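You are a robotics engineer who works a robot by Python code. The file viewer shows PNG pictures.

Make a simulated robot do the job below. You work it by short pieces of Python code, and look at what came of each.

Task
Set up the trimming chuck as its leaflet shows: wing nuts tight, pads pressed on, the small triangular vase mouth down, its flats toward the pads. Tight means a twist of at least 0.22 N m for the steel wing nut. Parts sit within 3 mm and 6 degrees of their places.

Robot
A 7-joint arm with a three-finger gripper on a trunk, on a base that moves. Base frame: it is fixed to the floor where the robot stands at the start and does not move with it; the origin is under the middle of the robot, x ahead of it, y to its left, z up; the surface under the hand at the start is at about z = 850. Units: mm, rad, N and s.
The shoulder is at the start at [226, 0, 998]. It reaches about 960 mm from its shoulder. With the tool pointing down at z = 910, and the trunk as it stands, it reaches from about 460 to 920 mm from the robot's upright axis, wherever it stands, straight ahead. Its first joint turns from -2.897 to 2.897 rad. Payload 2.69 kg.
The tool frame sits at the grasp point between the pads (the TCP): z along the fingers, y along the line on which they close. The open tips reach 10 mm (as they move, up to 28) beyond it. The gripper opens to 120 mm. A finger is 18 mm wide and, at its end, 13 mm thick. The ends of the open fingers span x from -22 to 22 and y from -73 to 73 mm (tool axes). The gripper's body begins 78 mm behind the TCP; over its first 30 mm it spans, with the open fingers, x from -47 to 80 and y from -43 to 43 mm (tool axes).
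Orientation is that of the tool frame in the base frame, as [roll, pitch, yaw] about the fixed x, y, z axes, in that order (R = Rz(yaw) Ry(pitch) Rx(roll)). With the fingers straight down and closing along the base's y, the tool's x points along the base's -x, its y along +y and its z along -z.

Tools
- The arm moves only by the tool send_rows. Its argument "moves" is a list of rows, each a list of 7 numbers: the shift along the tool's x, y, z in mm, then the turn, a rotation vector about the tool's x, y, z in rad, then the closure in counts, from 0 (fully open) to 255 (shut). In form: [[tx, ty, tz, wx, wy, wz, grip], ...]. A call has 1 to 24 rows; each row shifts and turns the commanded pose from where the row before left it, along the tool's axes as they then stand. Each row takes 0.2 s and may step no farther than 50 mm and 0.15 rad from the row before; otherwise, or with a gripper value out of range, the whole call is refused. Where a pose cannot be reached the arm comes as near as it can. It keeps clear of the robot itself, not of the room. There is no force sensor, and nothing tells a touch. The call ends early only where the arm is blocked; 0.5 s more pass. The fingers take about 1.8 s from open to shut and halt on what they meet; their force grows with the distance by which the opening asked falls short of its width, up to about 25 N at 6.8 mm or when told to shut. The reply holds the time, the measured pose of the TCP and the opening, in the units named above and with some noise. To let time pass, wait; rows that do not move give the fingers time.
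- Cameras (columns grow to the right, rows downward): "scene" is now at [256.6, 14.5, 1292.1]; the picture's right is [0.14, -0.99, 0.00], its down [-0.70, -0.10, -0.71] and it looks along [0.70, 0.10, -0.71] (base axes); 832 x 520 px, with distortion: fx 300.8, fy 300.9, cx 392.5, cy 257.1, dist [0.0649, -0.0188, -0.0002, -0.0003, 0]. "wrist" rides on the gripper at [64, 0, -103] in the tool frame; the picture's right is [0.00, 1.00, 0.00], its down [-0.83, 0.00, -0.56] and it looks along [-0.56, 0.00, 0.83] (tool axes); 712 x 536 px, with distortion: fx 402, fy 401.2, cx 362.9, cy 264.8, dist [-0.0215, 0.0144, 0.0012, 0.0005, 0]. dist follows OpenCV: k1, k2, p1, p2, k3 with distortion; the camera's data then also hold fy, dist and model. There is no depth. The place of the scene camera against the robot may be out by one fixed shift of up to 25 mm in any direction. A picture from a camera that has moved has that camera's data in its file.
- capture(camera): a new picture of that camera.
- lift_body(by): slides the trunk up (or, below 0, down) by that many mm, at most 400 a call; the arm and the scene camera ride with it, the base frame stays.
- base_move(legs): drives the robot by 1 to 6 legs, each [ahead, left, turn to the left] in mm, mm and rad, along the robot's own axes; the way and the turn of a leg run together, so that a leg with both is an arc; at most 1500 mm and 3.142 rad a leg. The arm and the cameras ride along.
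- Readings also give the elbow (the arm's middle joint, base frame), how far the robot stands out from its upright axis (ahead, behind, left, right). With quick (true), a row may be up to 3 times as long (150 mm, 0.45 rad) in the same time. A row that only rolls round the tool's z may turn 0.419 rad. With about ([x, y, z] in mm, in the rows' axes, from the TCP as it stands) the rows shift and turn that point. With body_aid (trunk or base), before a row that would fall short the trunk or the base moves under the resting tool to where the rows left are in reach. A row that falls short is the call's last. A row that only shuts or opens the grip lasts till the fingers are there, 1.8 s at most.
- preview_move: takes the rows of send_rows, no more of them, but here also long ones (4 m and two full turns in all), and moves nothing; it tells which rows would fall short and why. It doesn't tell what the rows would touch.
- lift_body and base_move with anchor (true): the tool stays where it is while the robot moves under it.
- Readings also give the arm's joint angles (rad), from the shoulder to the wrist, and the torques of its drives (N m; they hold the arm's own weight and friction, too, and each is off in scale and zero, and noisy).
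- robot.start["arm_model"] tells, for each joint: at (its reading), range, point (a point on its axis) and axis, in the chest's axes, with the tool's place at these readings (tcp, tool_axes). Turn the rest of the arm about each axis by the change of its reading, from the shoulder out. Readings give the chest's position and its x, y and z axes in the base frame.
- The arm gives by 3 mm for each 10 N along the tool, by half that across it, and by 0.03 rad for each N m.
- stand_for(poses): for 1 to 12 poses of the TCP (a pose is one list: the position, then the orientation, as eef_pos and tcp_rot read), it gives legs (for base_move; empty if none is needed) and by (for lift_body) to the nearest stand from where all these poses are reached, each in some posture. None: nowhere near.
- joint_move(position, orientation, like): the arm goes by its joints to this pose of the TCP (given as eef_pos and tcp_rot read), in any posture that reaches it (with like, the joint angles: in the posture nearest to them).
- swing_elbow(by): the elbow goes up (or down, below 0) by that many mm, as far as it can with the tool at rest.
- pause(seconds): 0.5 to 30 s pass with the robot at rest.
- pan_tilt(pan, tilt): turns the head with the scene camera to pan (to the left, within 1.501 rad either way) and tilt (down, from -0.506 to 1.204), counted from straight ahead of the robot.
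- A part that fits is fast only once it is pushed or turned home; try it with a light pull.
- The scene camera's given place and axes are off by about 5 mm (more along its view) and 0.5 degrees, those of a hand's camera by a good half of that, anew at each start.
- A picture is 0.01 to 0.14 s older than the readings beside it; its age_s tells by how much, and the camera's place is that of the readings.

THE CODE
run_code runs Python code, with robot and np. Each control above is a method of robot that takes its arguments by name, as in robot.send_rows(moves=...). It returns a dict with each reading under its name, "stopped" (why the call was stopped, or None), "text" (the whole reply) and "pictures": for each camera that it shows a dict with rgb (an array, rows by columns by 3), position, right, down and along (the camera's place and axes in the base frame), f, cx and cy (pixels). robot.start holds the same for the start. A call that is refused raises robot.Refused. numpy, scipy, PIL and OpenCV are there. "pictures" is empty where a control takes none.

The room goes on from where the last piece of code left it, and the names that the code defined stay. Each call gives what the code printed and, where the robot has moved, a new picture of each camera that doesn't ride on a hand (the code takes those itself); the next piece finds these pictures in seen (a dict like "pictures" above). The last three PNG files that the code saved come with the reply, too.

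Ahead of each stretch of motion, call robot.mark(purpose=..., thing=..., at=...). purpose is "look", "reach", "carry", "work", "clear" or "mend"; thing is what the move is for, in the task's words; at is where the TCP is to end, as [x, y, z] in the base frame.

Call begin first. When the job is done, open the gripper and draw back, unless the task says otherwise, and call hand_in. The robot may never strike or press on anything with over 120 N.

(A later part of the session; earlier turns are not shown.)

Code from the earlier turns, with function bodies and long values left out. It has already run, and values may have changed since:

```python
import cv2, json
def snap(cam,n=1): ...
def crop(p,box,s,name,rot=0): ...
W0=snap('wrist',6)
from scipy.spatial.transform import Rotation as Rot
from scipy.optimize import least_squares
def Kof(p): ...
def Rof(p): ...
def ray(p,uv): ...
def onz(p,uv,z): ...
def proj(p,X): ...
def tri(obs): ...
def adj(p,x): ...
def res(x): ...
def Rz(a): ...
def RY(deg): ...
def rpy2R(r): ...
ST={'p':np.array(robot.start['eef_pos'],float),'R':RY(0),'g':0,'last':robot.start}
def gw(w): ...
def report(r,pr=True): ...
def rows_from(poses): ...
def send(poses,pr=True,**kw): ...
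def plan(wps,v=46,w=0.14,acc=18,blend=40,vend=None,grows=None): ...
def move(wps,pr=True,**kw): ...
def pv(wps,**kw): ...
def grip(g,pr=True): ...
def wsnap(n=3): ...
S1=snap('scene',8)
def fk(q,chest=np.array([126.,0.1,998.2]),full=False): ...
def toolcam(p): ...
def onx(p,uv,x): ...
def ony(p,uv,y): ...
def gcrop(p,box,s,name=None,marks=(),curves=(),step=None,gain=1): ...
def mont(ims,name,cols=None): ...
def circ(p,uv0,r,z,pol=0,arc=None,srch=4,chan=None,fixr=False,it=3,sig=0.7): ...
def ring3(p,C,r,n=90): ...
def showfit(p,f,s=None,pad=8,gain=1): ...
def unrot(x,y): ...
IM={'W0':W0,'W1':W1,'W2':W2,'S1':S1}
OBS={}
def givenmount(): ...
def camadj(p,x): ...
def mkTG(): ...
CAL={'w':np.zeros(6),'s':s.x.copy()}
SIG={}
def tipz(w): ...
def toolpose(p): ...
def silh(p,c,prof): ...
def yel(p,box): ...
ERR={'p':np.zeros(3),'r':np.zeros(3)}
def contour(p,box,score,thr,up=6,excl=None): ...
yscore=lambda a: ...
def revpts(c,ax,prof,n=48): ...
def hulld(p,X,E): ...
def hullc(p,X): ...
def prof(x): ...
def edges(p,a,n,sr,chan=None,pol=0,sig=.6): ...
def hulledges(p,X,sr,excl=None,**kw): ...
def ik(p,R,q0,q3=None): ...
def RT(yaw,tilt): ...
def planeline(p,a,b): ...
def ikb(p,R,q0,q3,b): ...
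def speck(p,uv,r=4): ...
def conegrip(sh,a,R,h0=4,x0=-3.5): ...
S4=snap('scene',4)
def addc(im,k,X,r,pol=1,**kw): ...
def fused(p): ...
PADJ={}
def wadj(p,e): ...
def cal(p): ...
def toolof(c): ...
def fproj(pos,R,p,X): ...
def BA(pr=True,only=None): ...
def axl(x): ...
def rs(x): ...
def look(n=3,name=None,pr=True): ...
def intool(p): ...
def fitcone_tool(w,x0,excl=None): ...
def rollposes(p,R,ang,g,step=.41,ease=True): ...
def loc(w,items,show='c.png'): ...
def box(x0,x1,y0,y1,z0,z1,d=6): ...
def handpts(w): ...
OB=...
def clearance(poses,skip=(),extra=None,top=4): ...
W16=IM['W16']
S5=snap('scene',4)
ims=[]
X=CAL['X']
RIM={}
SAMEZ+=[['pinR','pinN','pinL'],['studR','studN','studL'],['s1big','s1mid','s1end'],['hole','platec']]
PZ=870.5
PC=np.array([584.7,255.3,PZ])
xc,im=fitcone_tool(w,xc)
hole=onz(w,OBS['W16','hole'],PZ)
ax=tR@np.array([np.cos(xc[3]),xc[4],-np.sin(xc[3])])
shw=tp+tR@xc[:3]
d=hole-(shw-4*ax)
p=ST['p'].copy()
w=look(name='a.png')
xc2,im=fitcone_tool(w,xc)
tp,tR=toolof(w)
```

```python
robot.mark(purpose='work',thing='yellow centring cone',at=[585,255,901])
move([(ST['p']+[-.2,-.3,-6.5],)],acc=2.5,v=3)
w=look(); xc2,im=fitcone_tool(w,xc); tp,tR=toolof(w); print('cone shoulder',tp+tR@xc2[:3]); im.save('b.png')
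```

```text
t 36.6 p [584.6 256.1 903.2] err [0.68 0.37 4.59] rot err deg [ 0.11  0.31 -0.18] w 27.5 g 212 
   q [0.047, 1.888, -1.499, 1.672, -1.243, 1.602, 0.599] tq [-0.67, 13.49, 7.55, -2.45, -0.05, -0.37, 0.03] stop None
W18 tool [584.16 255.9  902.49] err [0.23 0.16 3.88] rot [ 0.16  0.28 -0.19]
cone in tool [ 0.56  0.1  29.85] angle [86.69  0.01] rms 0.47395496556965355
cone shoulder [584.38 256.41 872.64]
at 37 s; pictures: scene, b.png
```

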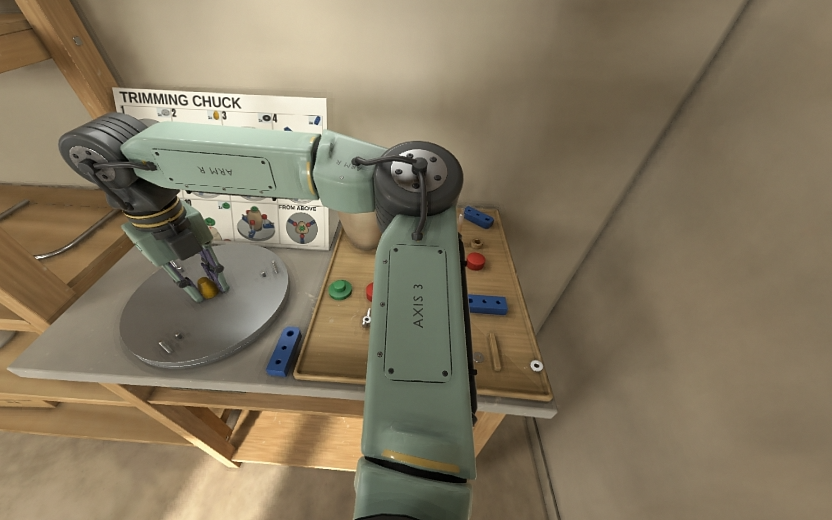

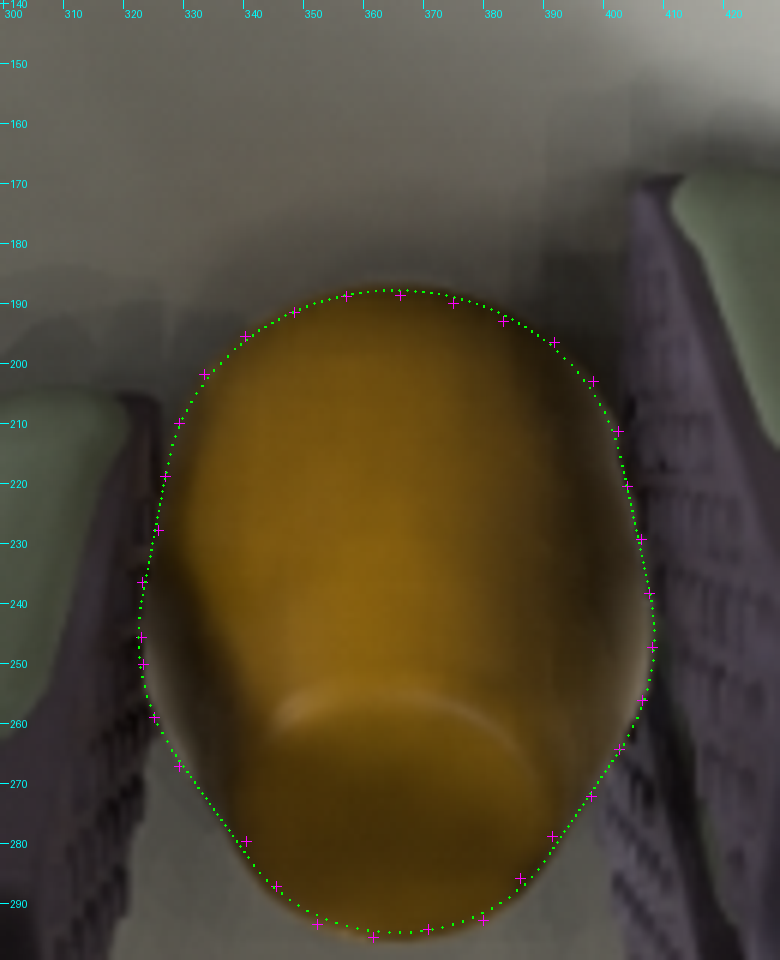

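```python
def shift_px(A,B,box):
    a=A['rgb'][box[1]:box[3],box[0]:box[2]].astype(np.float32).mean(2); b=B['rgb'][box[1]:box[3],box[0]:box[2]].astype(np.float32).mean(2)
    M=np.eye(2,3,dtype=np.float32); cc,M=cv2.findTransformECC(a,b,M,cv2.MOTION_TRANSLATION,(3,100,1e-6),None,3); return M[:,2],round(cc,3)
move([(ST['p']+[0,0,-3.5],)],acc=2,v=2)
w=look()
for bx in((200,320,240,350),(600,360,660,395),(335,250,395,300),(290,195,325,225)): print(shift_px(IM['W17'],IM['W18'],bx),shift_px(IM['W18'],IM['W19'],bx))
```

```text
t 37.2 p [584.6 256.1 903.2] err [0.68 0.37 8.09] rot err deg [ 0.21  0.25 -0.18] w 27.5 g 212 
   q [0.047, 1.888, -1.501, 1.672, -1.244, 1.602, 0.597] tq [-0.72, 11.35, 5.64, -1.52, -0.09, -0.51, 0.07] stop None
W19 tool [584.12 255.88 902.47] err [0.2  0.15 7.36] rot [ 0.22  0.24 -0.19]
(array([-0.29,  0.79], dtype=float32), 0.869) (array([-0.  ,  0.04], dtype=float32), 0.997)
(array([4.38, 6.55], dtype=float32), 0.894) (array([0.27, 0.16], dtype=float32), 0.949)
(array([0.05, 0.04], dtype=float32), 0.998) (array([0.01, 0.03], dtype=float32), 1.0)
(array([0.66, 0.55], dtype=float32), 0.952) (array([0.59, 0.12], dtype=float32), 0.972)
at 37 s; pictures: scene
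```

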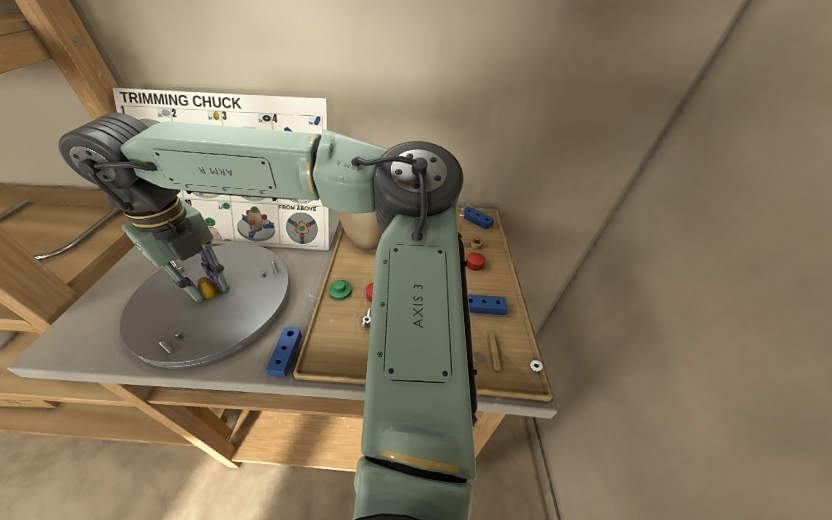

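```python
w0,s1,s4=cal(W0),cal(S1),cal(S4)
def ringm(x): return revpts(x[:3],[x[3],x[4],1],[(0,x[5]),(-x[6],x[5])],n=72)
x=np.array([540,-117,868,0,0,47,4.])
for sr in(6,3,1.5,1.5):
    Es=[hulledges(p,ringm(x),sr,pol=1) for p in(w0,s1,s4)]
    s=least_squares(lambda x:np.r_[np.concatenate([hulld(p,ringm(x),E) for p,E in zip((w0,s1,s4),Es)]),(x[6]-4)/2],x,loss='soft_l1',f_scale=.3,x_scale=[1,1,1,.02,.02,1,1]); x=s.x
print(x,np.degrees(x[3:5]),np.median(abs(s.fun))); RING=x.copy()
mont([gcrop(w0,(0,0,230,140),5,curves=[hullc(w0,ringm(x))],gain=1.4),gcrop(s4,(360,300,560,400),6,curves=[hullc(s4,ringm(x))],gain=1.4)],'a.png',1)
```

```text
[ 540.53 -117.9   872.37   -0.01    0.     44.1     5.58] [-0.83  0.04] 0.10369677788762033
at 37 s; pictures: a.png
```

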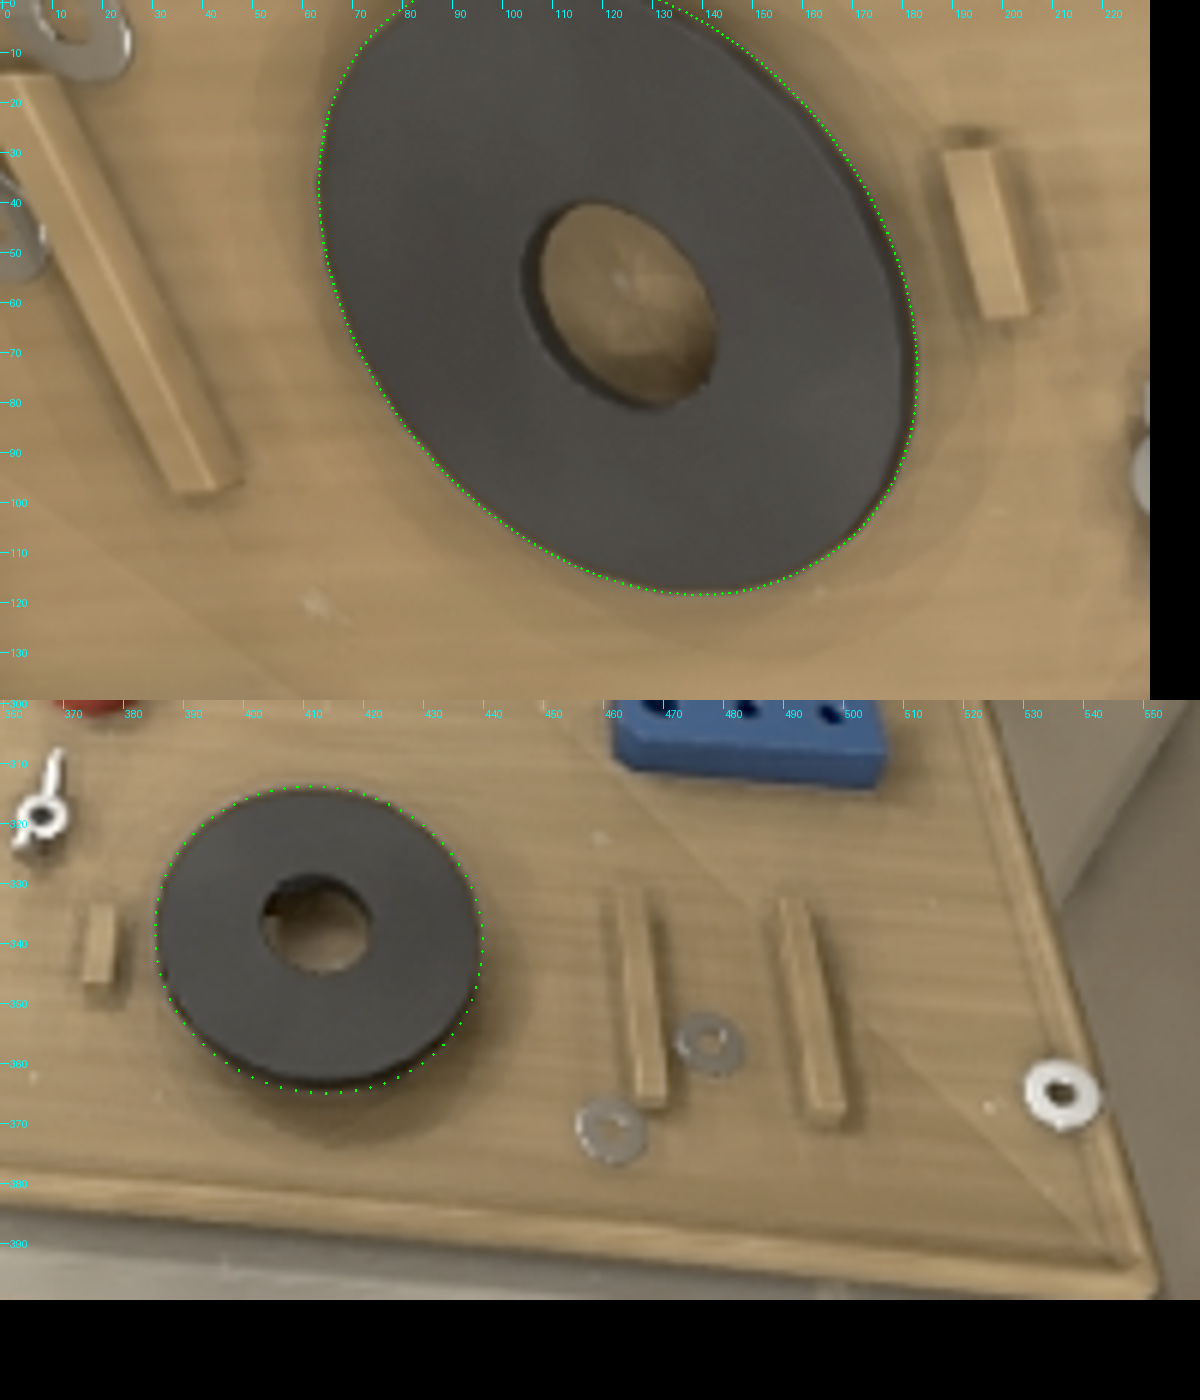

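```python
OB['cone']=(584.7,255.3,14,904); OB['plate']=(584.7,255.3,133.3,870.5)
for k,(x_,y_) in dict(L=(636.8,359.8),N=(469.1,248.8),R=(648.3,158.7)).items(): OB['stud'+k]=(x_,y_,3.2,900)
robot.mark(purpose='clear',thing='yellow centring cone',at=[584,255,950])
p=ST['p']+[0,0,6]
send([(p,ST['R'],ST['g']),(p,ST['R'],gw(42))],pr=False)
robot.mark(purpose='reach',thing='black rubber ring',at=[540,-118,887])
wps=[(p+[0,0,50],None,gw(46)),((555,100,975),RY(252),gw(80)),((540,-118,965),RY(270),gw(104)),((540,-118,930),None,gw(104))]
ps=plan(wps,acc=14,blend=50); clearance(ps); send(ps)
w=look(name='a.png'); print(ST['last']['elbow'])
```

```text
clear: [('cone', 6.7), ('plate', 16.2), ('tray', 31.7), ('studR', 49.8)]
t 41.1 p [ 541.  -117.4  929.2] err [ 1.   0.6 -0.8] rot err deg [-0.17  0.44 -0.1 ] w 103.6 g 34 
   q [1.199, 1.787, -1.114, 2.33, -1.089, 1.74, -0.347] tq [-0.02, 11.39, 7.83, -4.77, -0.06, -0.08, 0.09] stop None
W20 tool [ 541.04 -117.98  929.31] err [ 1.04  0.02 -0.69] rot [-0.17  0.41 -0.01]
[392.7, -436.5, 1089.7]
at 41 s; pictures: scene, a.png
```

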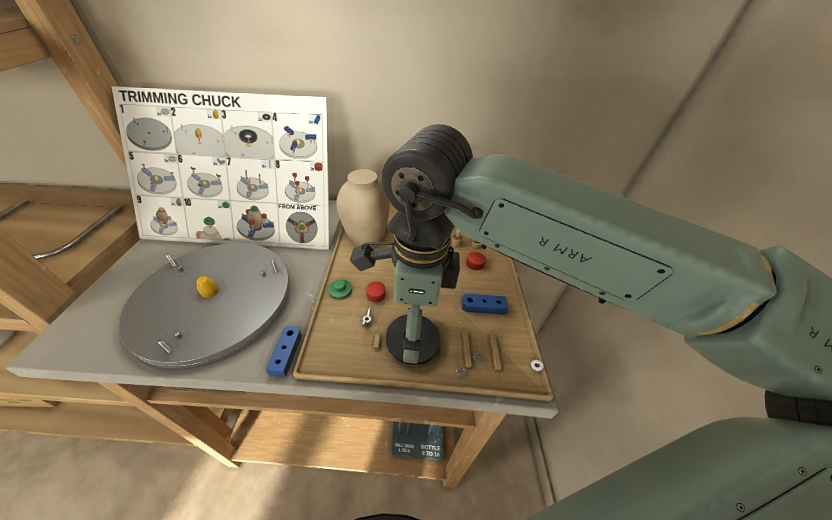

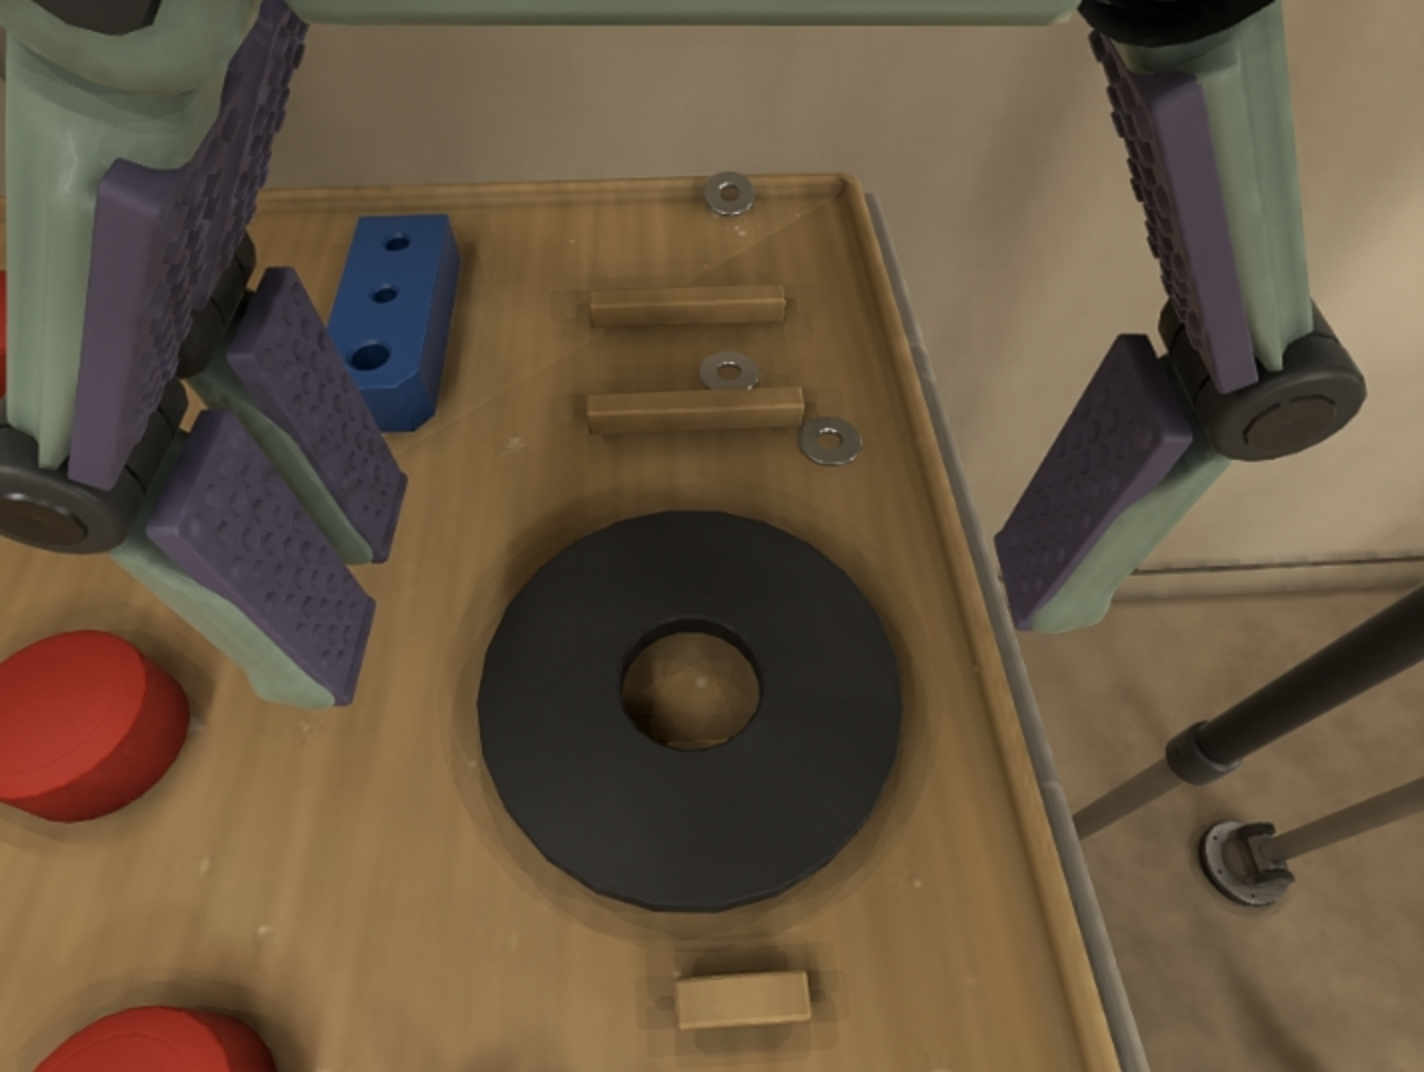

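```python
W20=IM['W20']; X=CAL['X']; ims=[]
for k,r in(('s2big',5.1),('s2mid',3.2),('s2end',3.3)): addc('W20',k,X[k],r)
def fitring(views,x,fixdim=True):
    x=np.array(x,float)
    for sr in(8,3,1.5):
        Es=[hulledges(p,ringm(x),sr,pol=1,excl=ex) for p,ex in views]
        s=least_squares(lambda x:np.r_[np.concatenate([hulld(p,ringm(x),E) for (p,ex),E in zip(views,Es)]),(x[6]-5)/(.01 if fixdim else 1),(x[5]-RING[5])/(.01 if fixdim else 5)],x,loss='cauchy',f_scale=.4,x_scale=[1,1,1,.02,.02,1,1]); x=s.x
    print('ring',x,'tilt',np.degrees(x[3:5]),np.median(abs(s.fun))); return x
RING=fitring([(w0,None),(s1,None),(s4,None),(w,None)],RING,False)
f=circ(w,RING[:3],14.6,RING[2],0,srch=3); print(f['c'],f['r'])
tgt=np.array([RING[0],RING[1],886.2])-ERR['p']
move([(tgt,)],acc=6,v=14)
w=look(name='a.png'); xr=fitring([(w,lambda u,v:(u<230)|(u>490))],RING)
```

```text
W20 s2big [ 628.84 -211.91  874.13] 5.04 0.12
W20 s2mid [ 630.45 -237.38  874.13] 3.23 0.13
W20 s2end [ 631.86 -261.4   874.16] 3.35 0.21
ring [ 541.12 -118.19  872.39   -0.     -0.     43.98    7.17] tilt [-0.16 -0.01] 0.1998019984507664
[ 541.35 -117.97  872.39] 14.734336292612792
t 42.5 p [ 541.1 -117.8  887.3] err [1.01 0.41 0.41] rot err deg [-0.23  0.38 -0.05] w 103.6 g 34 
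   q [1.206, 1.738, -1.216, 2.386, -1.192, 1.688, -0.337] tq [-0.71, 11.15, 7.54, -3.38, -0.17, -0.2, 0.08] stop None
W21 tool [ 540.8  -117.91  887.93] err [0.72 0.3  1.03] rot [-0.12  0.34 -0.12]
ring [ 540.92 -117.77  873.13    0.      0.     43.98    7.07] tilt [0.11 0.13] 0.25337335299591146
at 43 s; pictures: scene, a.png
```

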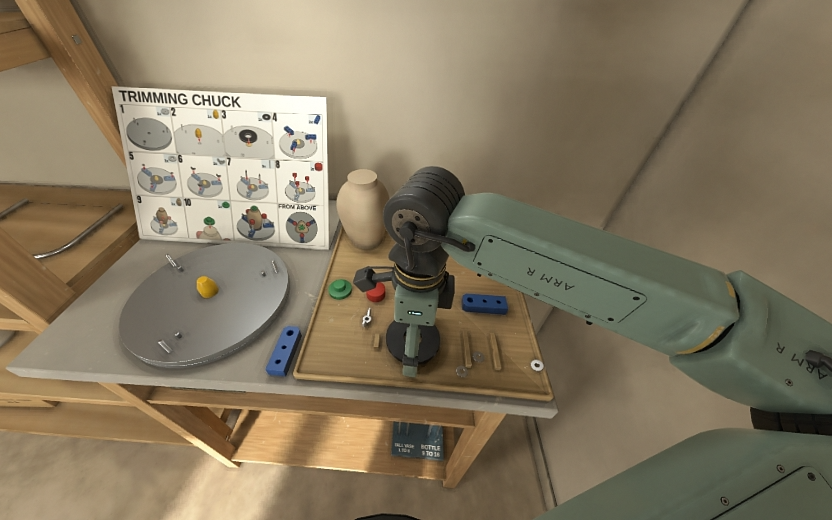

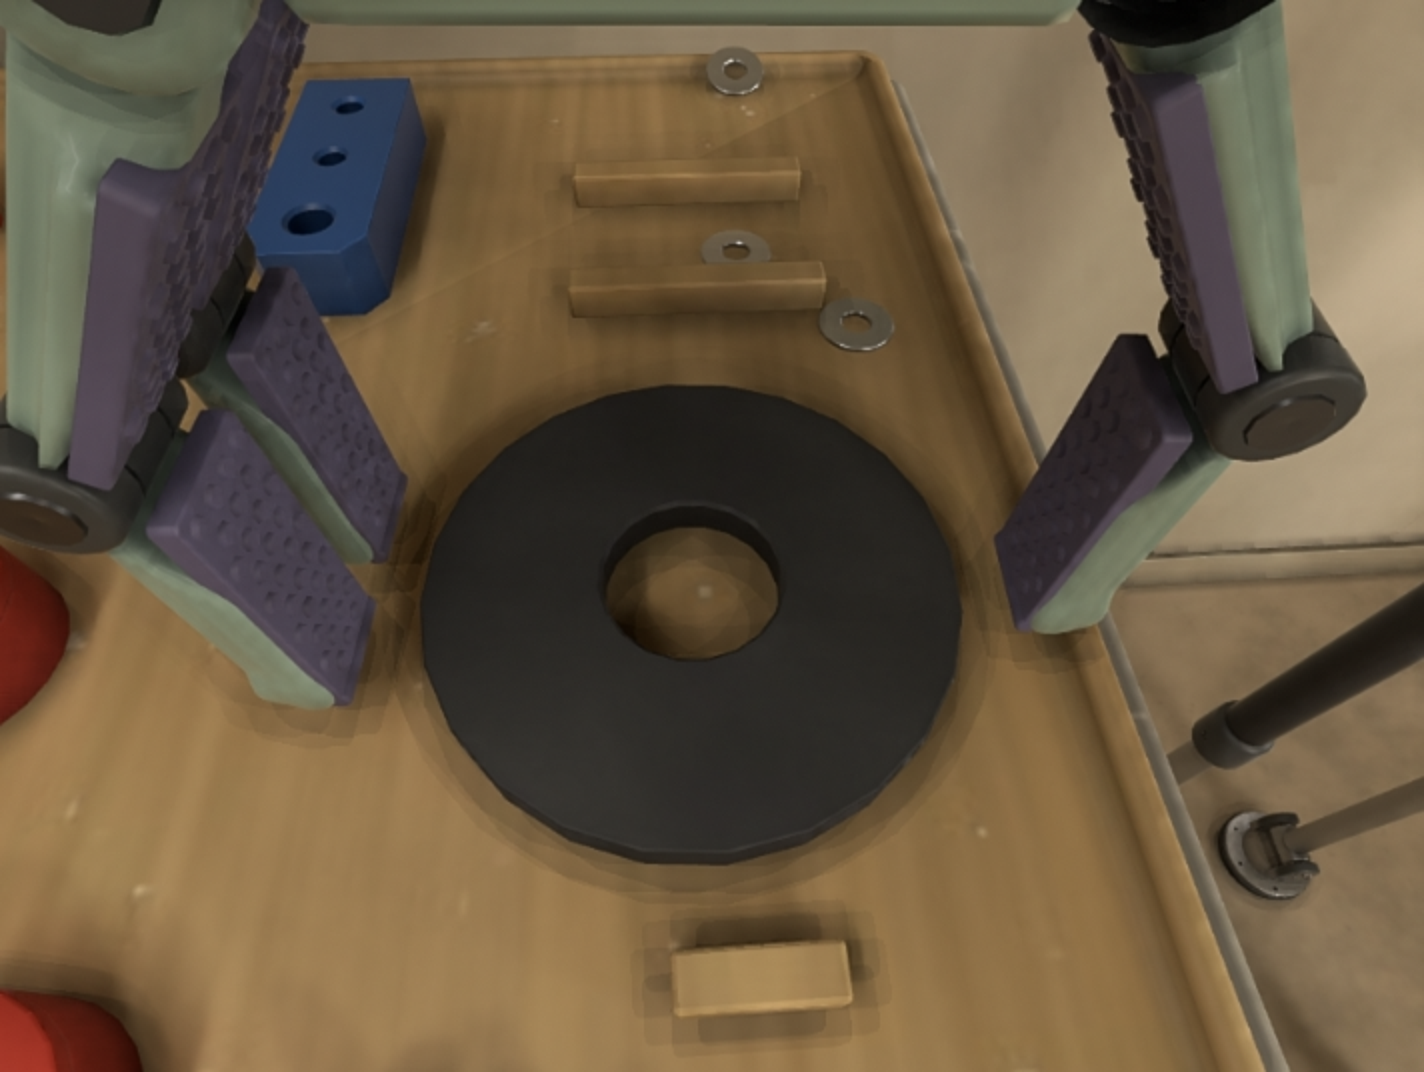

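```python
grip(gw(80))
w=look(name='a.png'); tp,tR=toolof(w)
exr=lambda u,v:(u<250)|(u>480)
xr=fitring([(w,exr)],xr); print(tR.T@(xr[:3]-tp))
f=circ(w,xr[:3],14.7,xr[2],0,srch=3); print(f['c'],f['r'])
```

```text
t 43.8 p [ 541.1 -117.6  887.4] err [1.01 0.61 0.51] rot err deg [-0.23  0.38 -0.05] w 88.0 g 85 
   q [1.206, 1.738, -1.216, 2.386, -1.192, 1.688, -0.337] tq [-0.04, 11.16, 7.99, -3.94, -0.01, -0.09, 0.06] stop None
W22 tool [ 540.83 -117.75  887.97] err [0.75 0.46 1.08] rot [-0.12  0.32 -0.12]
ring [ 540.56 -117.64  873.23    0.      0.01   43.98    6.16] tilt [0.22 0.32] 0.19818880854546705
[ 0.14 -0.2  14.74]
[ 540.56 -117.6   873.23] 14.670716709189177
at 44 s; pictures: scene, a.png
```

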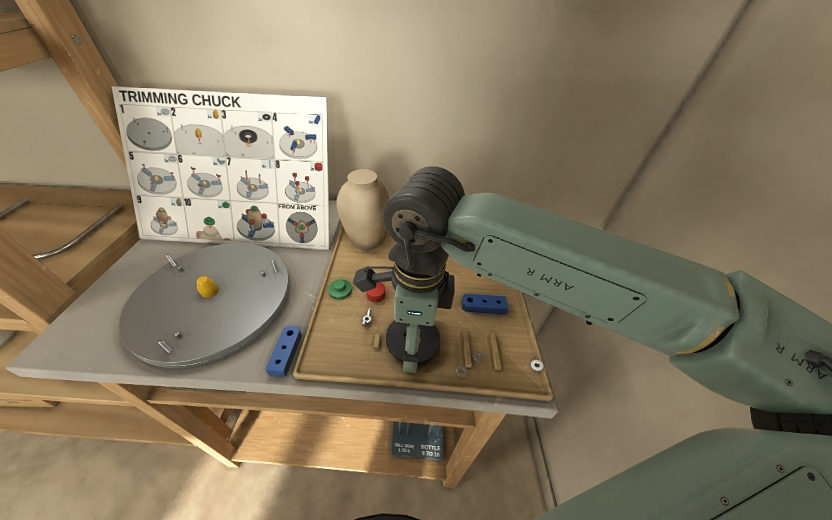

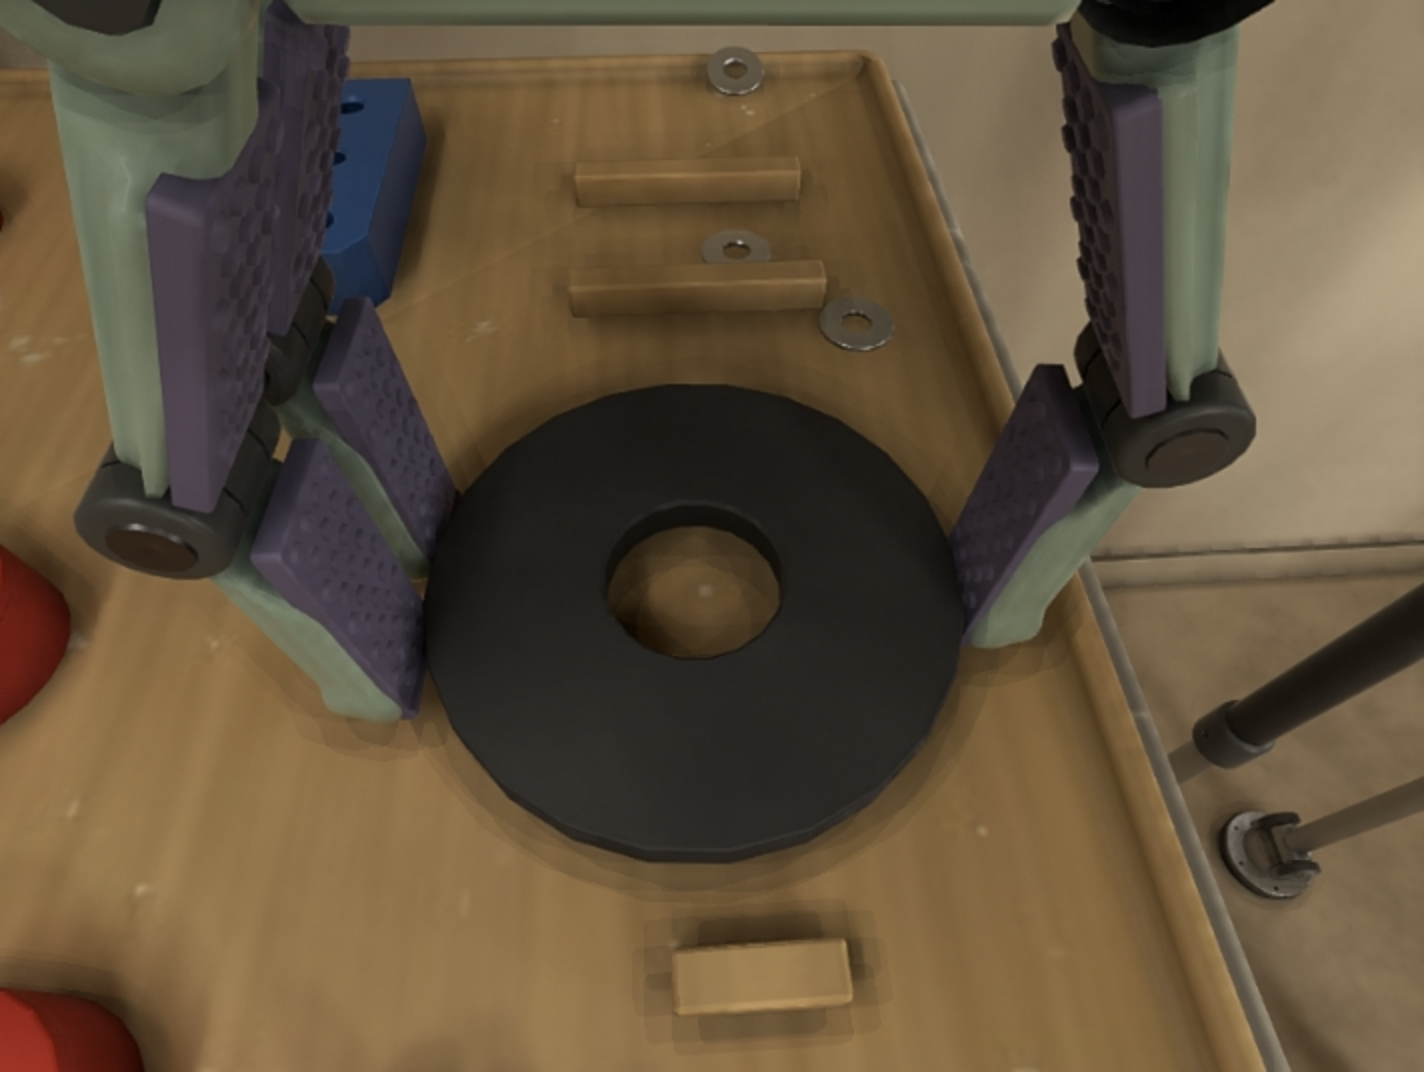

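```python
S6=snap('scene',2); s6=cal(S6); tp,tR=toolof(w)
for uv in((354,277),(362,289),(366,268)): print('housing',tR.T@(onx(s6,uv,530)-tp))
robot.mark(purpose='carry',thing='black rubber ring',at=[585,255,892])
rt=np.array([.14,-.2,14.74]); p=ST['p']
wps=[(p+[0,0,45],),((560,70,965),RY(305)),((584,256,965),RY(335)),((584,256,945),)]
ps=plan(wps,acc=14,blend=50); clearance(ps,extra=box(-44,44,-44,44,15,22,8)); send(ps)
w=look(name='a.png'); print(ST['last']['elbow'])
```

```text
housing [  81.77  -11.72 -127.5 ]
housing [  72.83  -11.57 -104.78]
housing [  64.8   -11.8  -146.85]
clear: [('nut1', 18.2), ('tray', 18.8), ('cone', 19.0), ('red1', 38.4)]
t 46.9 p [583.9 257.3 947. ] err [-0.1  1.3  2. ] rot err deg [ 0.34 -0.03 -0.02] w 88.0 g 85 
   q [0.026, 1.878, -1.384, 1.62, -1.253, 1.728, -1.056] tq [0.34, 16.02, 10.31, -3.0, 0.04, -0.06, 0.06] stop None
W23 tool [583.32 257.62 946.73] err [-0.68  1.62  1.73] rot [ 0.36 -0.07  0.03]
[580.8, -101.0, 1112.9]
at 47 s; pictures: scene, a.png
```

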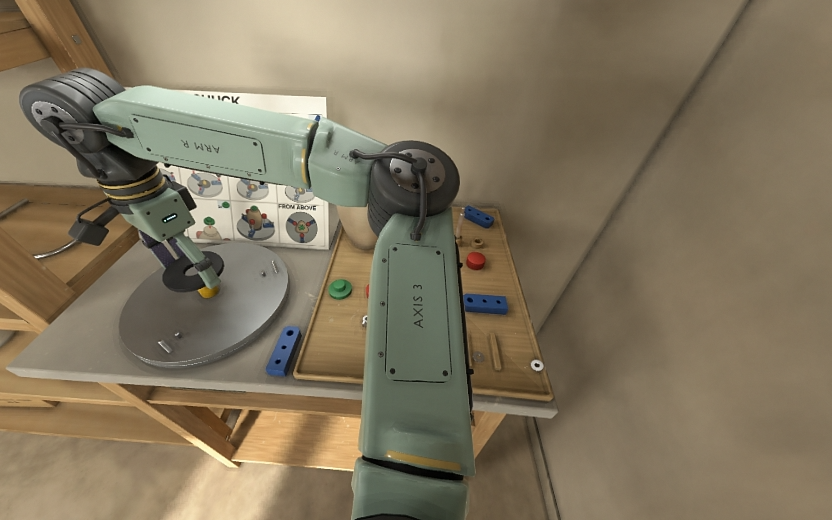

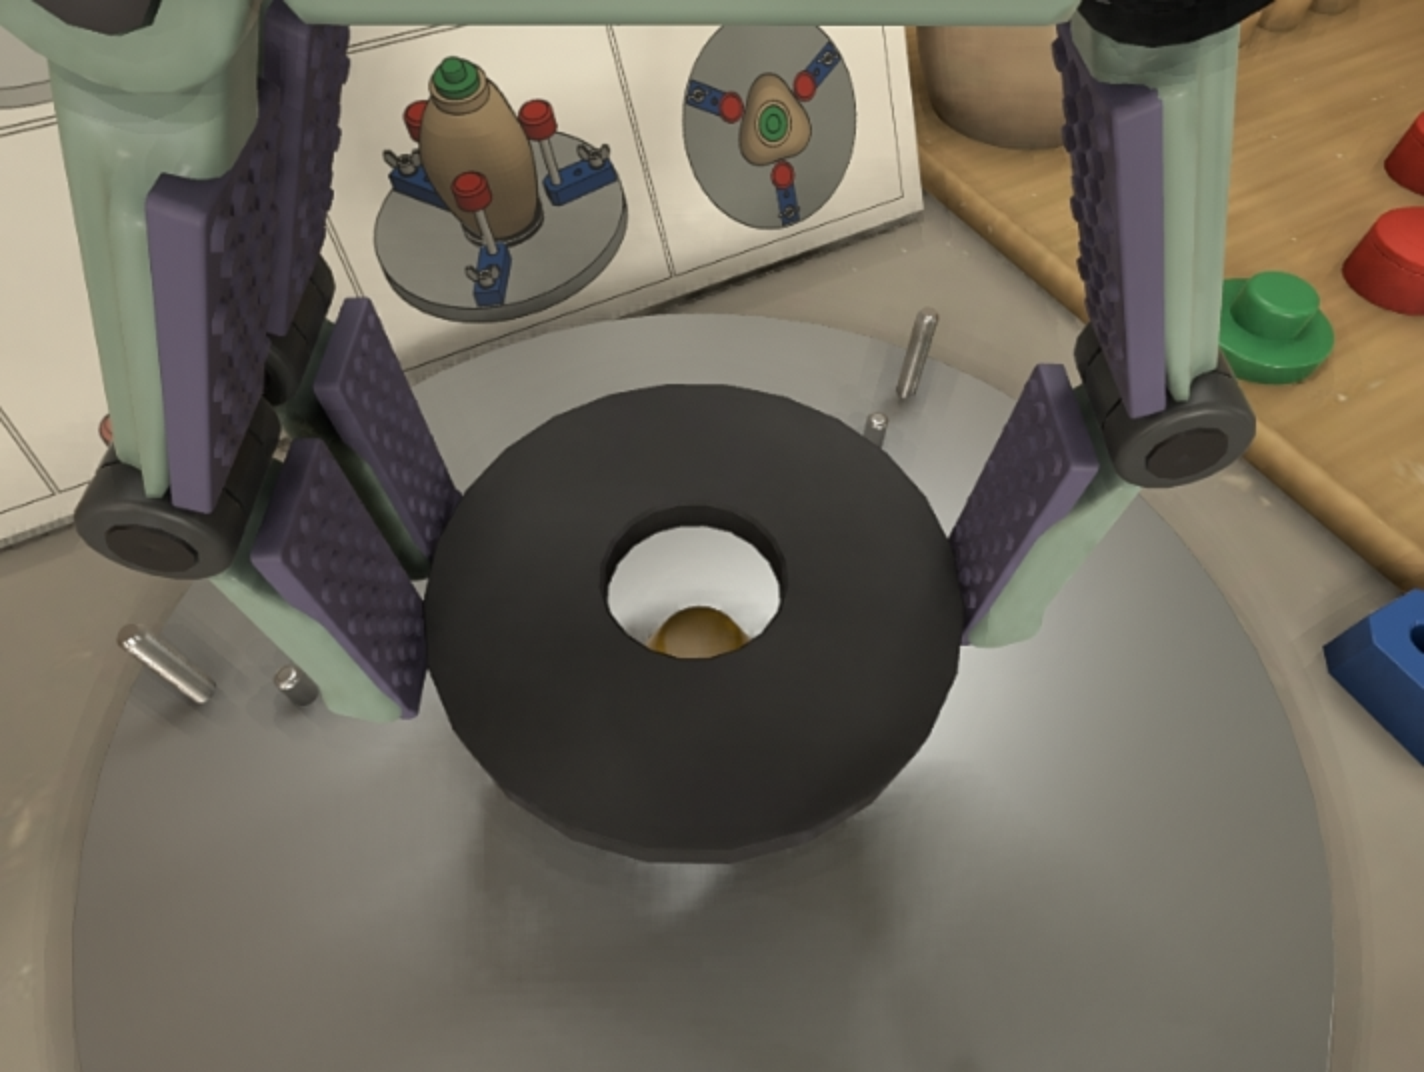

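```python
def handmask(p,grow=4):
    """pixels covered by the fingers (from the hand model)"""
    w_=p['w']; t=tipz(w_); T=intool(p); M=np.zeros((536,712),np.uint8)
    for s,hx in((1,22),(-1,9)):
        parts=[box(-hx,hx,s*w_/2,s*(w_/2+14),t-45,t,50),box(-hx-3,hx+3,s*(w_/2+1),s*(w_/2+24),t-60,t-36,50),np.r_[box(-hx-2,hx+2,s*(w_/2),s*(w_/2+22),t-52,t-48,50),box(-hx-2,hx+2,s*14,s*38,-78,-76,50)]]
        for P in parts:
            uv=fproj(T['position'],Rof(T),dict(T,dist=[0]*5),P); cv2.fillConvexPoly(M,cv2.convexHull(np.clip(uv,-3000,3000).astype(np.int32)),1)
    M[520:]=1
    return cv2.dilate(M,np.ones((2*grow+1,)*2,np.uint8))>0
PR=133.5
def reg(p,pts={},show='c.png',sr0=5,ex=None):
    """refine this view's pose on the plate's rim and on given points {name:uv} of the map"""
    p=IM[p['id']]; k=p['id']; M=handmask(p); th=np.radians(np.arange(0,360,1.5)); D=np.c_[np.cos(th),np.sin(th),0*th]; base=fused(p); e=PADJ.get(k,np.zeros(6))
    cam=lambda e:camadj(wadj(base,e),CAL['w'])
    for sr in(sr0,2,1.5):
        c=cam(e); Y=(PC+PR*D-c['position'])@Rof(c); a=proj(c,PC+PR*D); n=proj(c,PC+(PR+.1)*D)-a; n/=np.linalg.norm(n,axis=1)[:,None]
        ok=(a[:,0]>6)&(a[:,0]<705)&(a[:,1]>6)&(a[:,1]<529)&(Y[:,2]>.6*np.linalg.norm(Y,axis=1))
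        ok[ok]&=~M[a[ok,1].astype(int),a[ok,0].astype(int)]
        if ex: ok&=~ex(a[:,0],a[:,1])
        E,g=edges(c,a[ok],n[ok],sr); good=g>1.5; E=E[good]; Dn=D[ok][good]; nn=n[ok][good]
        def rs(e):
            c=cam(e); XY=onz(c,E,PZ)-PC; u=XY/np.linalg.norm(XY,axis=1)[:,None]
            r1=((E-proj(c,PC+PR*u))*nn).sum(1)
            r2=[(proj(c,CAL['X'][q])-uv)/.5 for q,uv in pts.items()]
            return np.r_[r1/1.2,np.ravel(r2),e/([.45]*3+[.0013]*3)]
        s=least_squares(rs,e,loss='soft_l1',f_scale=.8,x_scale=[1]*3+[.003]*3); e=s.x
    PADJ[k]=e; c=cam(e); tp,tR=toolof(c); ERR['p']=tp-p['cp']; ERR['r']=Rot.from_matrix(tR@p['cR'].T).as_rotvec()
    print('reg',k,'adj',e[:3],np.degrees(e[3:]),'n',len(E),'med px',round(1.2*np.median(abs(s.fun[:len(E)])),2),'pts',s.fun[len(E):-6]*.5,'\n  tool',tp,'err',ERR['p'],np.degrees(ERR['r']))
    if show: gcrop(c,(0,0,712,536),2,show,curves=[E],marks=[proj(c,CAL['X'][q]) for q in CAL['X'] if q[:3] in('pin','stu')])
    return c
def zoomat(c,Xs,name='b.png',h=14,s=12,cols=4,gain=1):
    ims=[]
    for X in Xs:
        uv=proj(c,CAL['X'][X] if isinstance(X,str) else X); ims.append(gcrop(c,(uv[0]-h,uv[1]-h,uv[0]+h,uv[1]+h),s,marks=[uv],step=5 if h<20 else 10,gain=gain))
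    mont(ims,name,min(cols,len(ims)))
w=reg(w); zoomat(w,['pinL','studL','pinR','studR'])
xr=fitring([(w,lambda u,v:(u<250)|(u>480))],np.r_[toolof(w)[0]+toolof(w)[1]@rt,xr[3:]]); print(xr[:3]-PC)
```

```text
reg W23 adj [ 0.25 -0.52 -0.91] [-0.   -0.06  0.  ] n 114 med px 0.4 pts [] 
  tool [583.58 257.1  945.82] err [-0.42  1.1   0.82] [ 0.36 -0.13  0.03]
ring [583.46 257.05 931.01  -0.01  -0.01  43.98   6.49] tilt [-0.33 -0.34] 0.2110264396641881
[-1.24  1.75 60.51]
at 47 s; pictures: c.png, b.png
```

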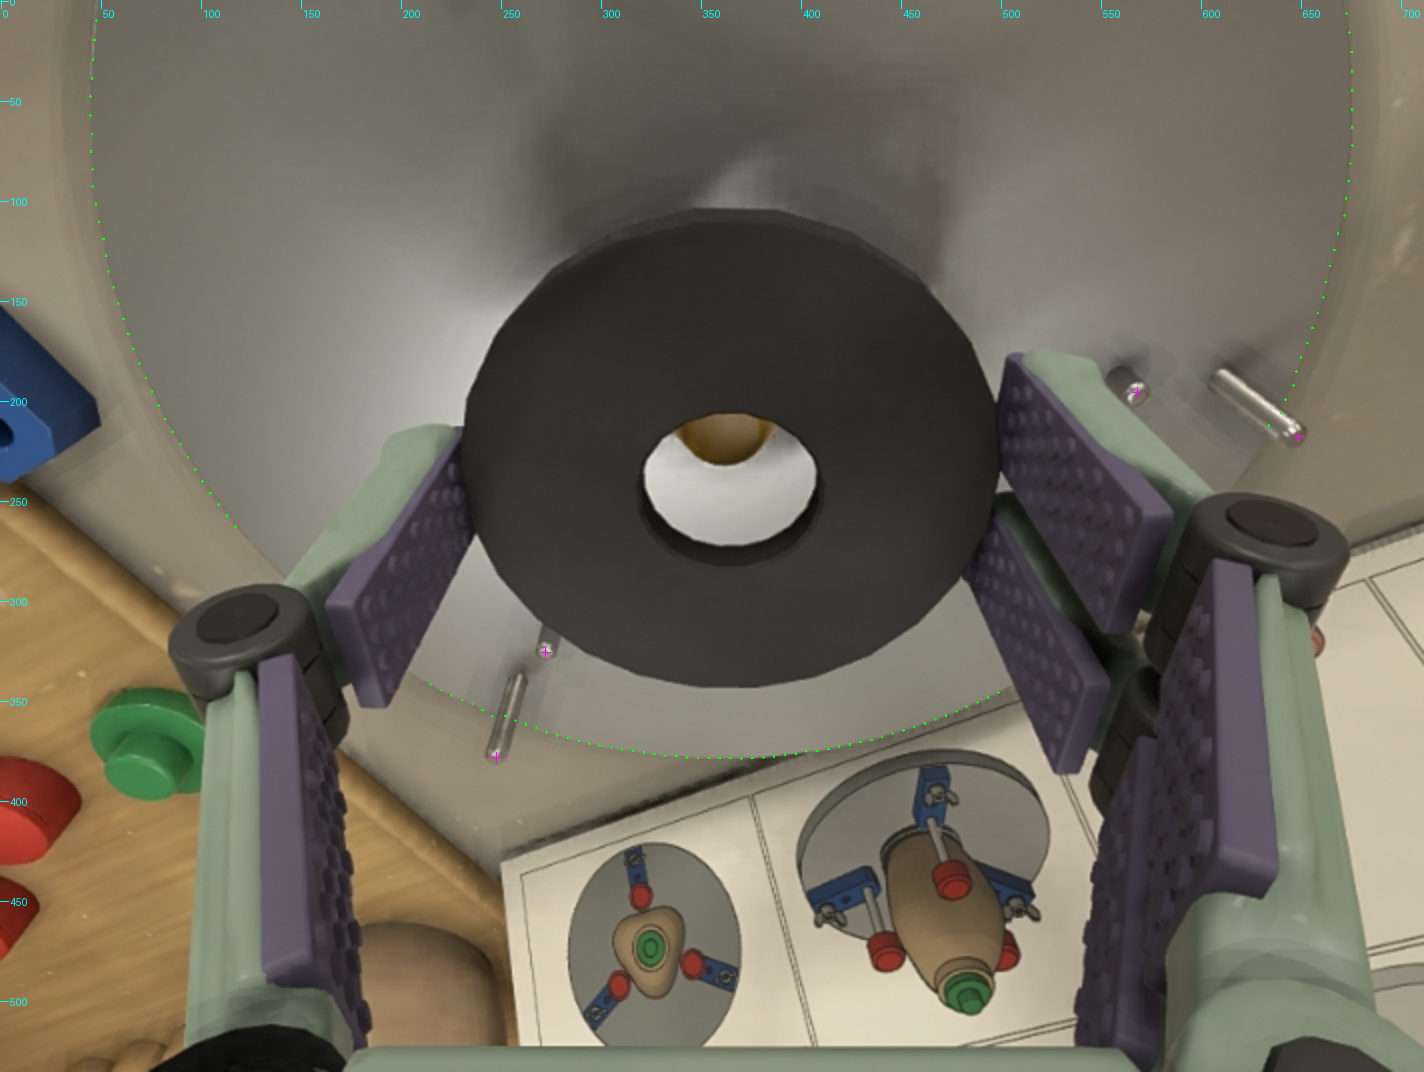

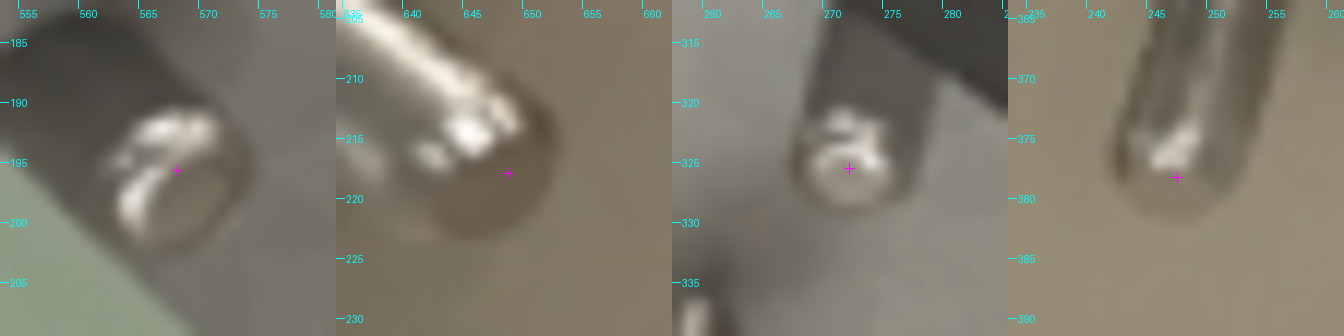

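```python
for k,uv in dict(pinL=(568.3,197.5),studL=(647.3,218.3),pinR=(272.4,326.2),studR=(247.5,378.8)).items(): OBS['W23',k]=np.array(uv); SIG['W23',k]=.5
f=circ(w,PC,PR,PZ,0,arc=[(50,100),(-45,-5),(205,258)],srch=2); print(f['c'],f['r']); OBS['W23','platec']=f['uv']
p=ST['p'].copy()
move([(p+[1.2,-1.7,-22],),(p+[1.2,-1.7,-53.8],)],acc=8,vend=3,v=14,blend=8)
w=look(name='a.png'); w=reg(w,show=None); tp,tR=toolof(w)
xr=fitring([(w,lambda u,v:(u<250)|(u>480))],np.r_[tp+tR@rt,xr[3:]]); print(xr[:3]-PC,tR.T@(xr[:3]-tp))
```

```text
[584.74 255.07 870.5 ] 133.4191348081597
t 48.5 p [586.1 253.9 893.4] err [ 0.9 -0.4  2.2] rot err deg [ 0.08 -0.04 -0.07] w 88.0 g 85 
   q [0.045, 1.813, -1.449, 1.686, -1.316, 1.66, -1.038] tq [-1.06, 14.48, 8.75, -2.57, 0.02, -0.46, 0.04] stop None
W24 tool [585.27 253.69 894.33] err [ 0.07 -0.61  3.13] rot [ 0.09 -0.06 -0.07]
reg W24 adj [-0.07  0.19 -0.43] [ 0.02  0.01 -0.  ] n 49 med px 0.26 pts [] 
  tool [585.19 253.88 893.9 ] err [-0.01 -0.42  2.7 ] [ 0.11 -0.05 -0.07]
ring [584.79 253.9  879.11  -0.01   0.    43.98   5.  ] tilt [-0.63  0.05] 0.2164776706531102
[ 0.09 -1.4   8.61] [ 0.37 -0.18 14.79]
at 49 s; pictures: scene, a.png
```

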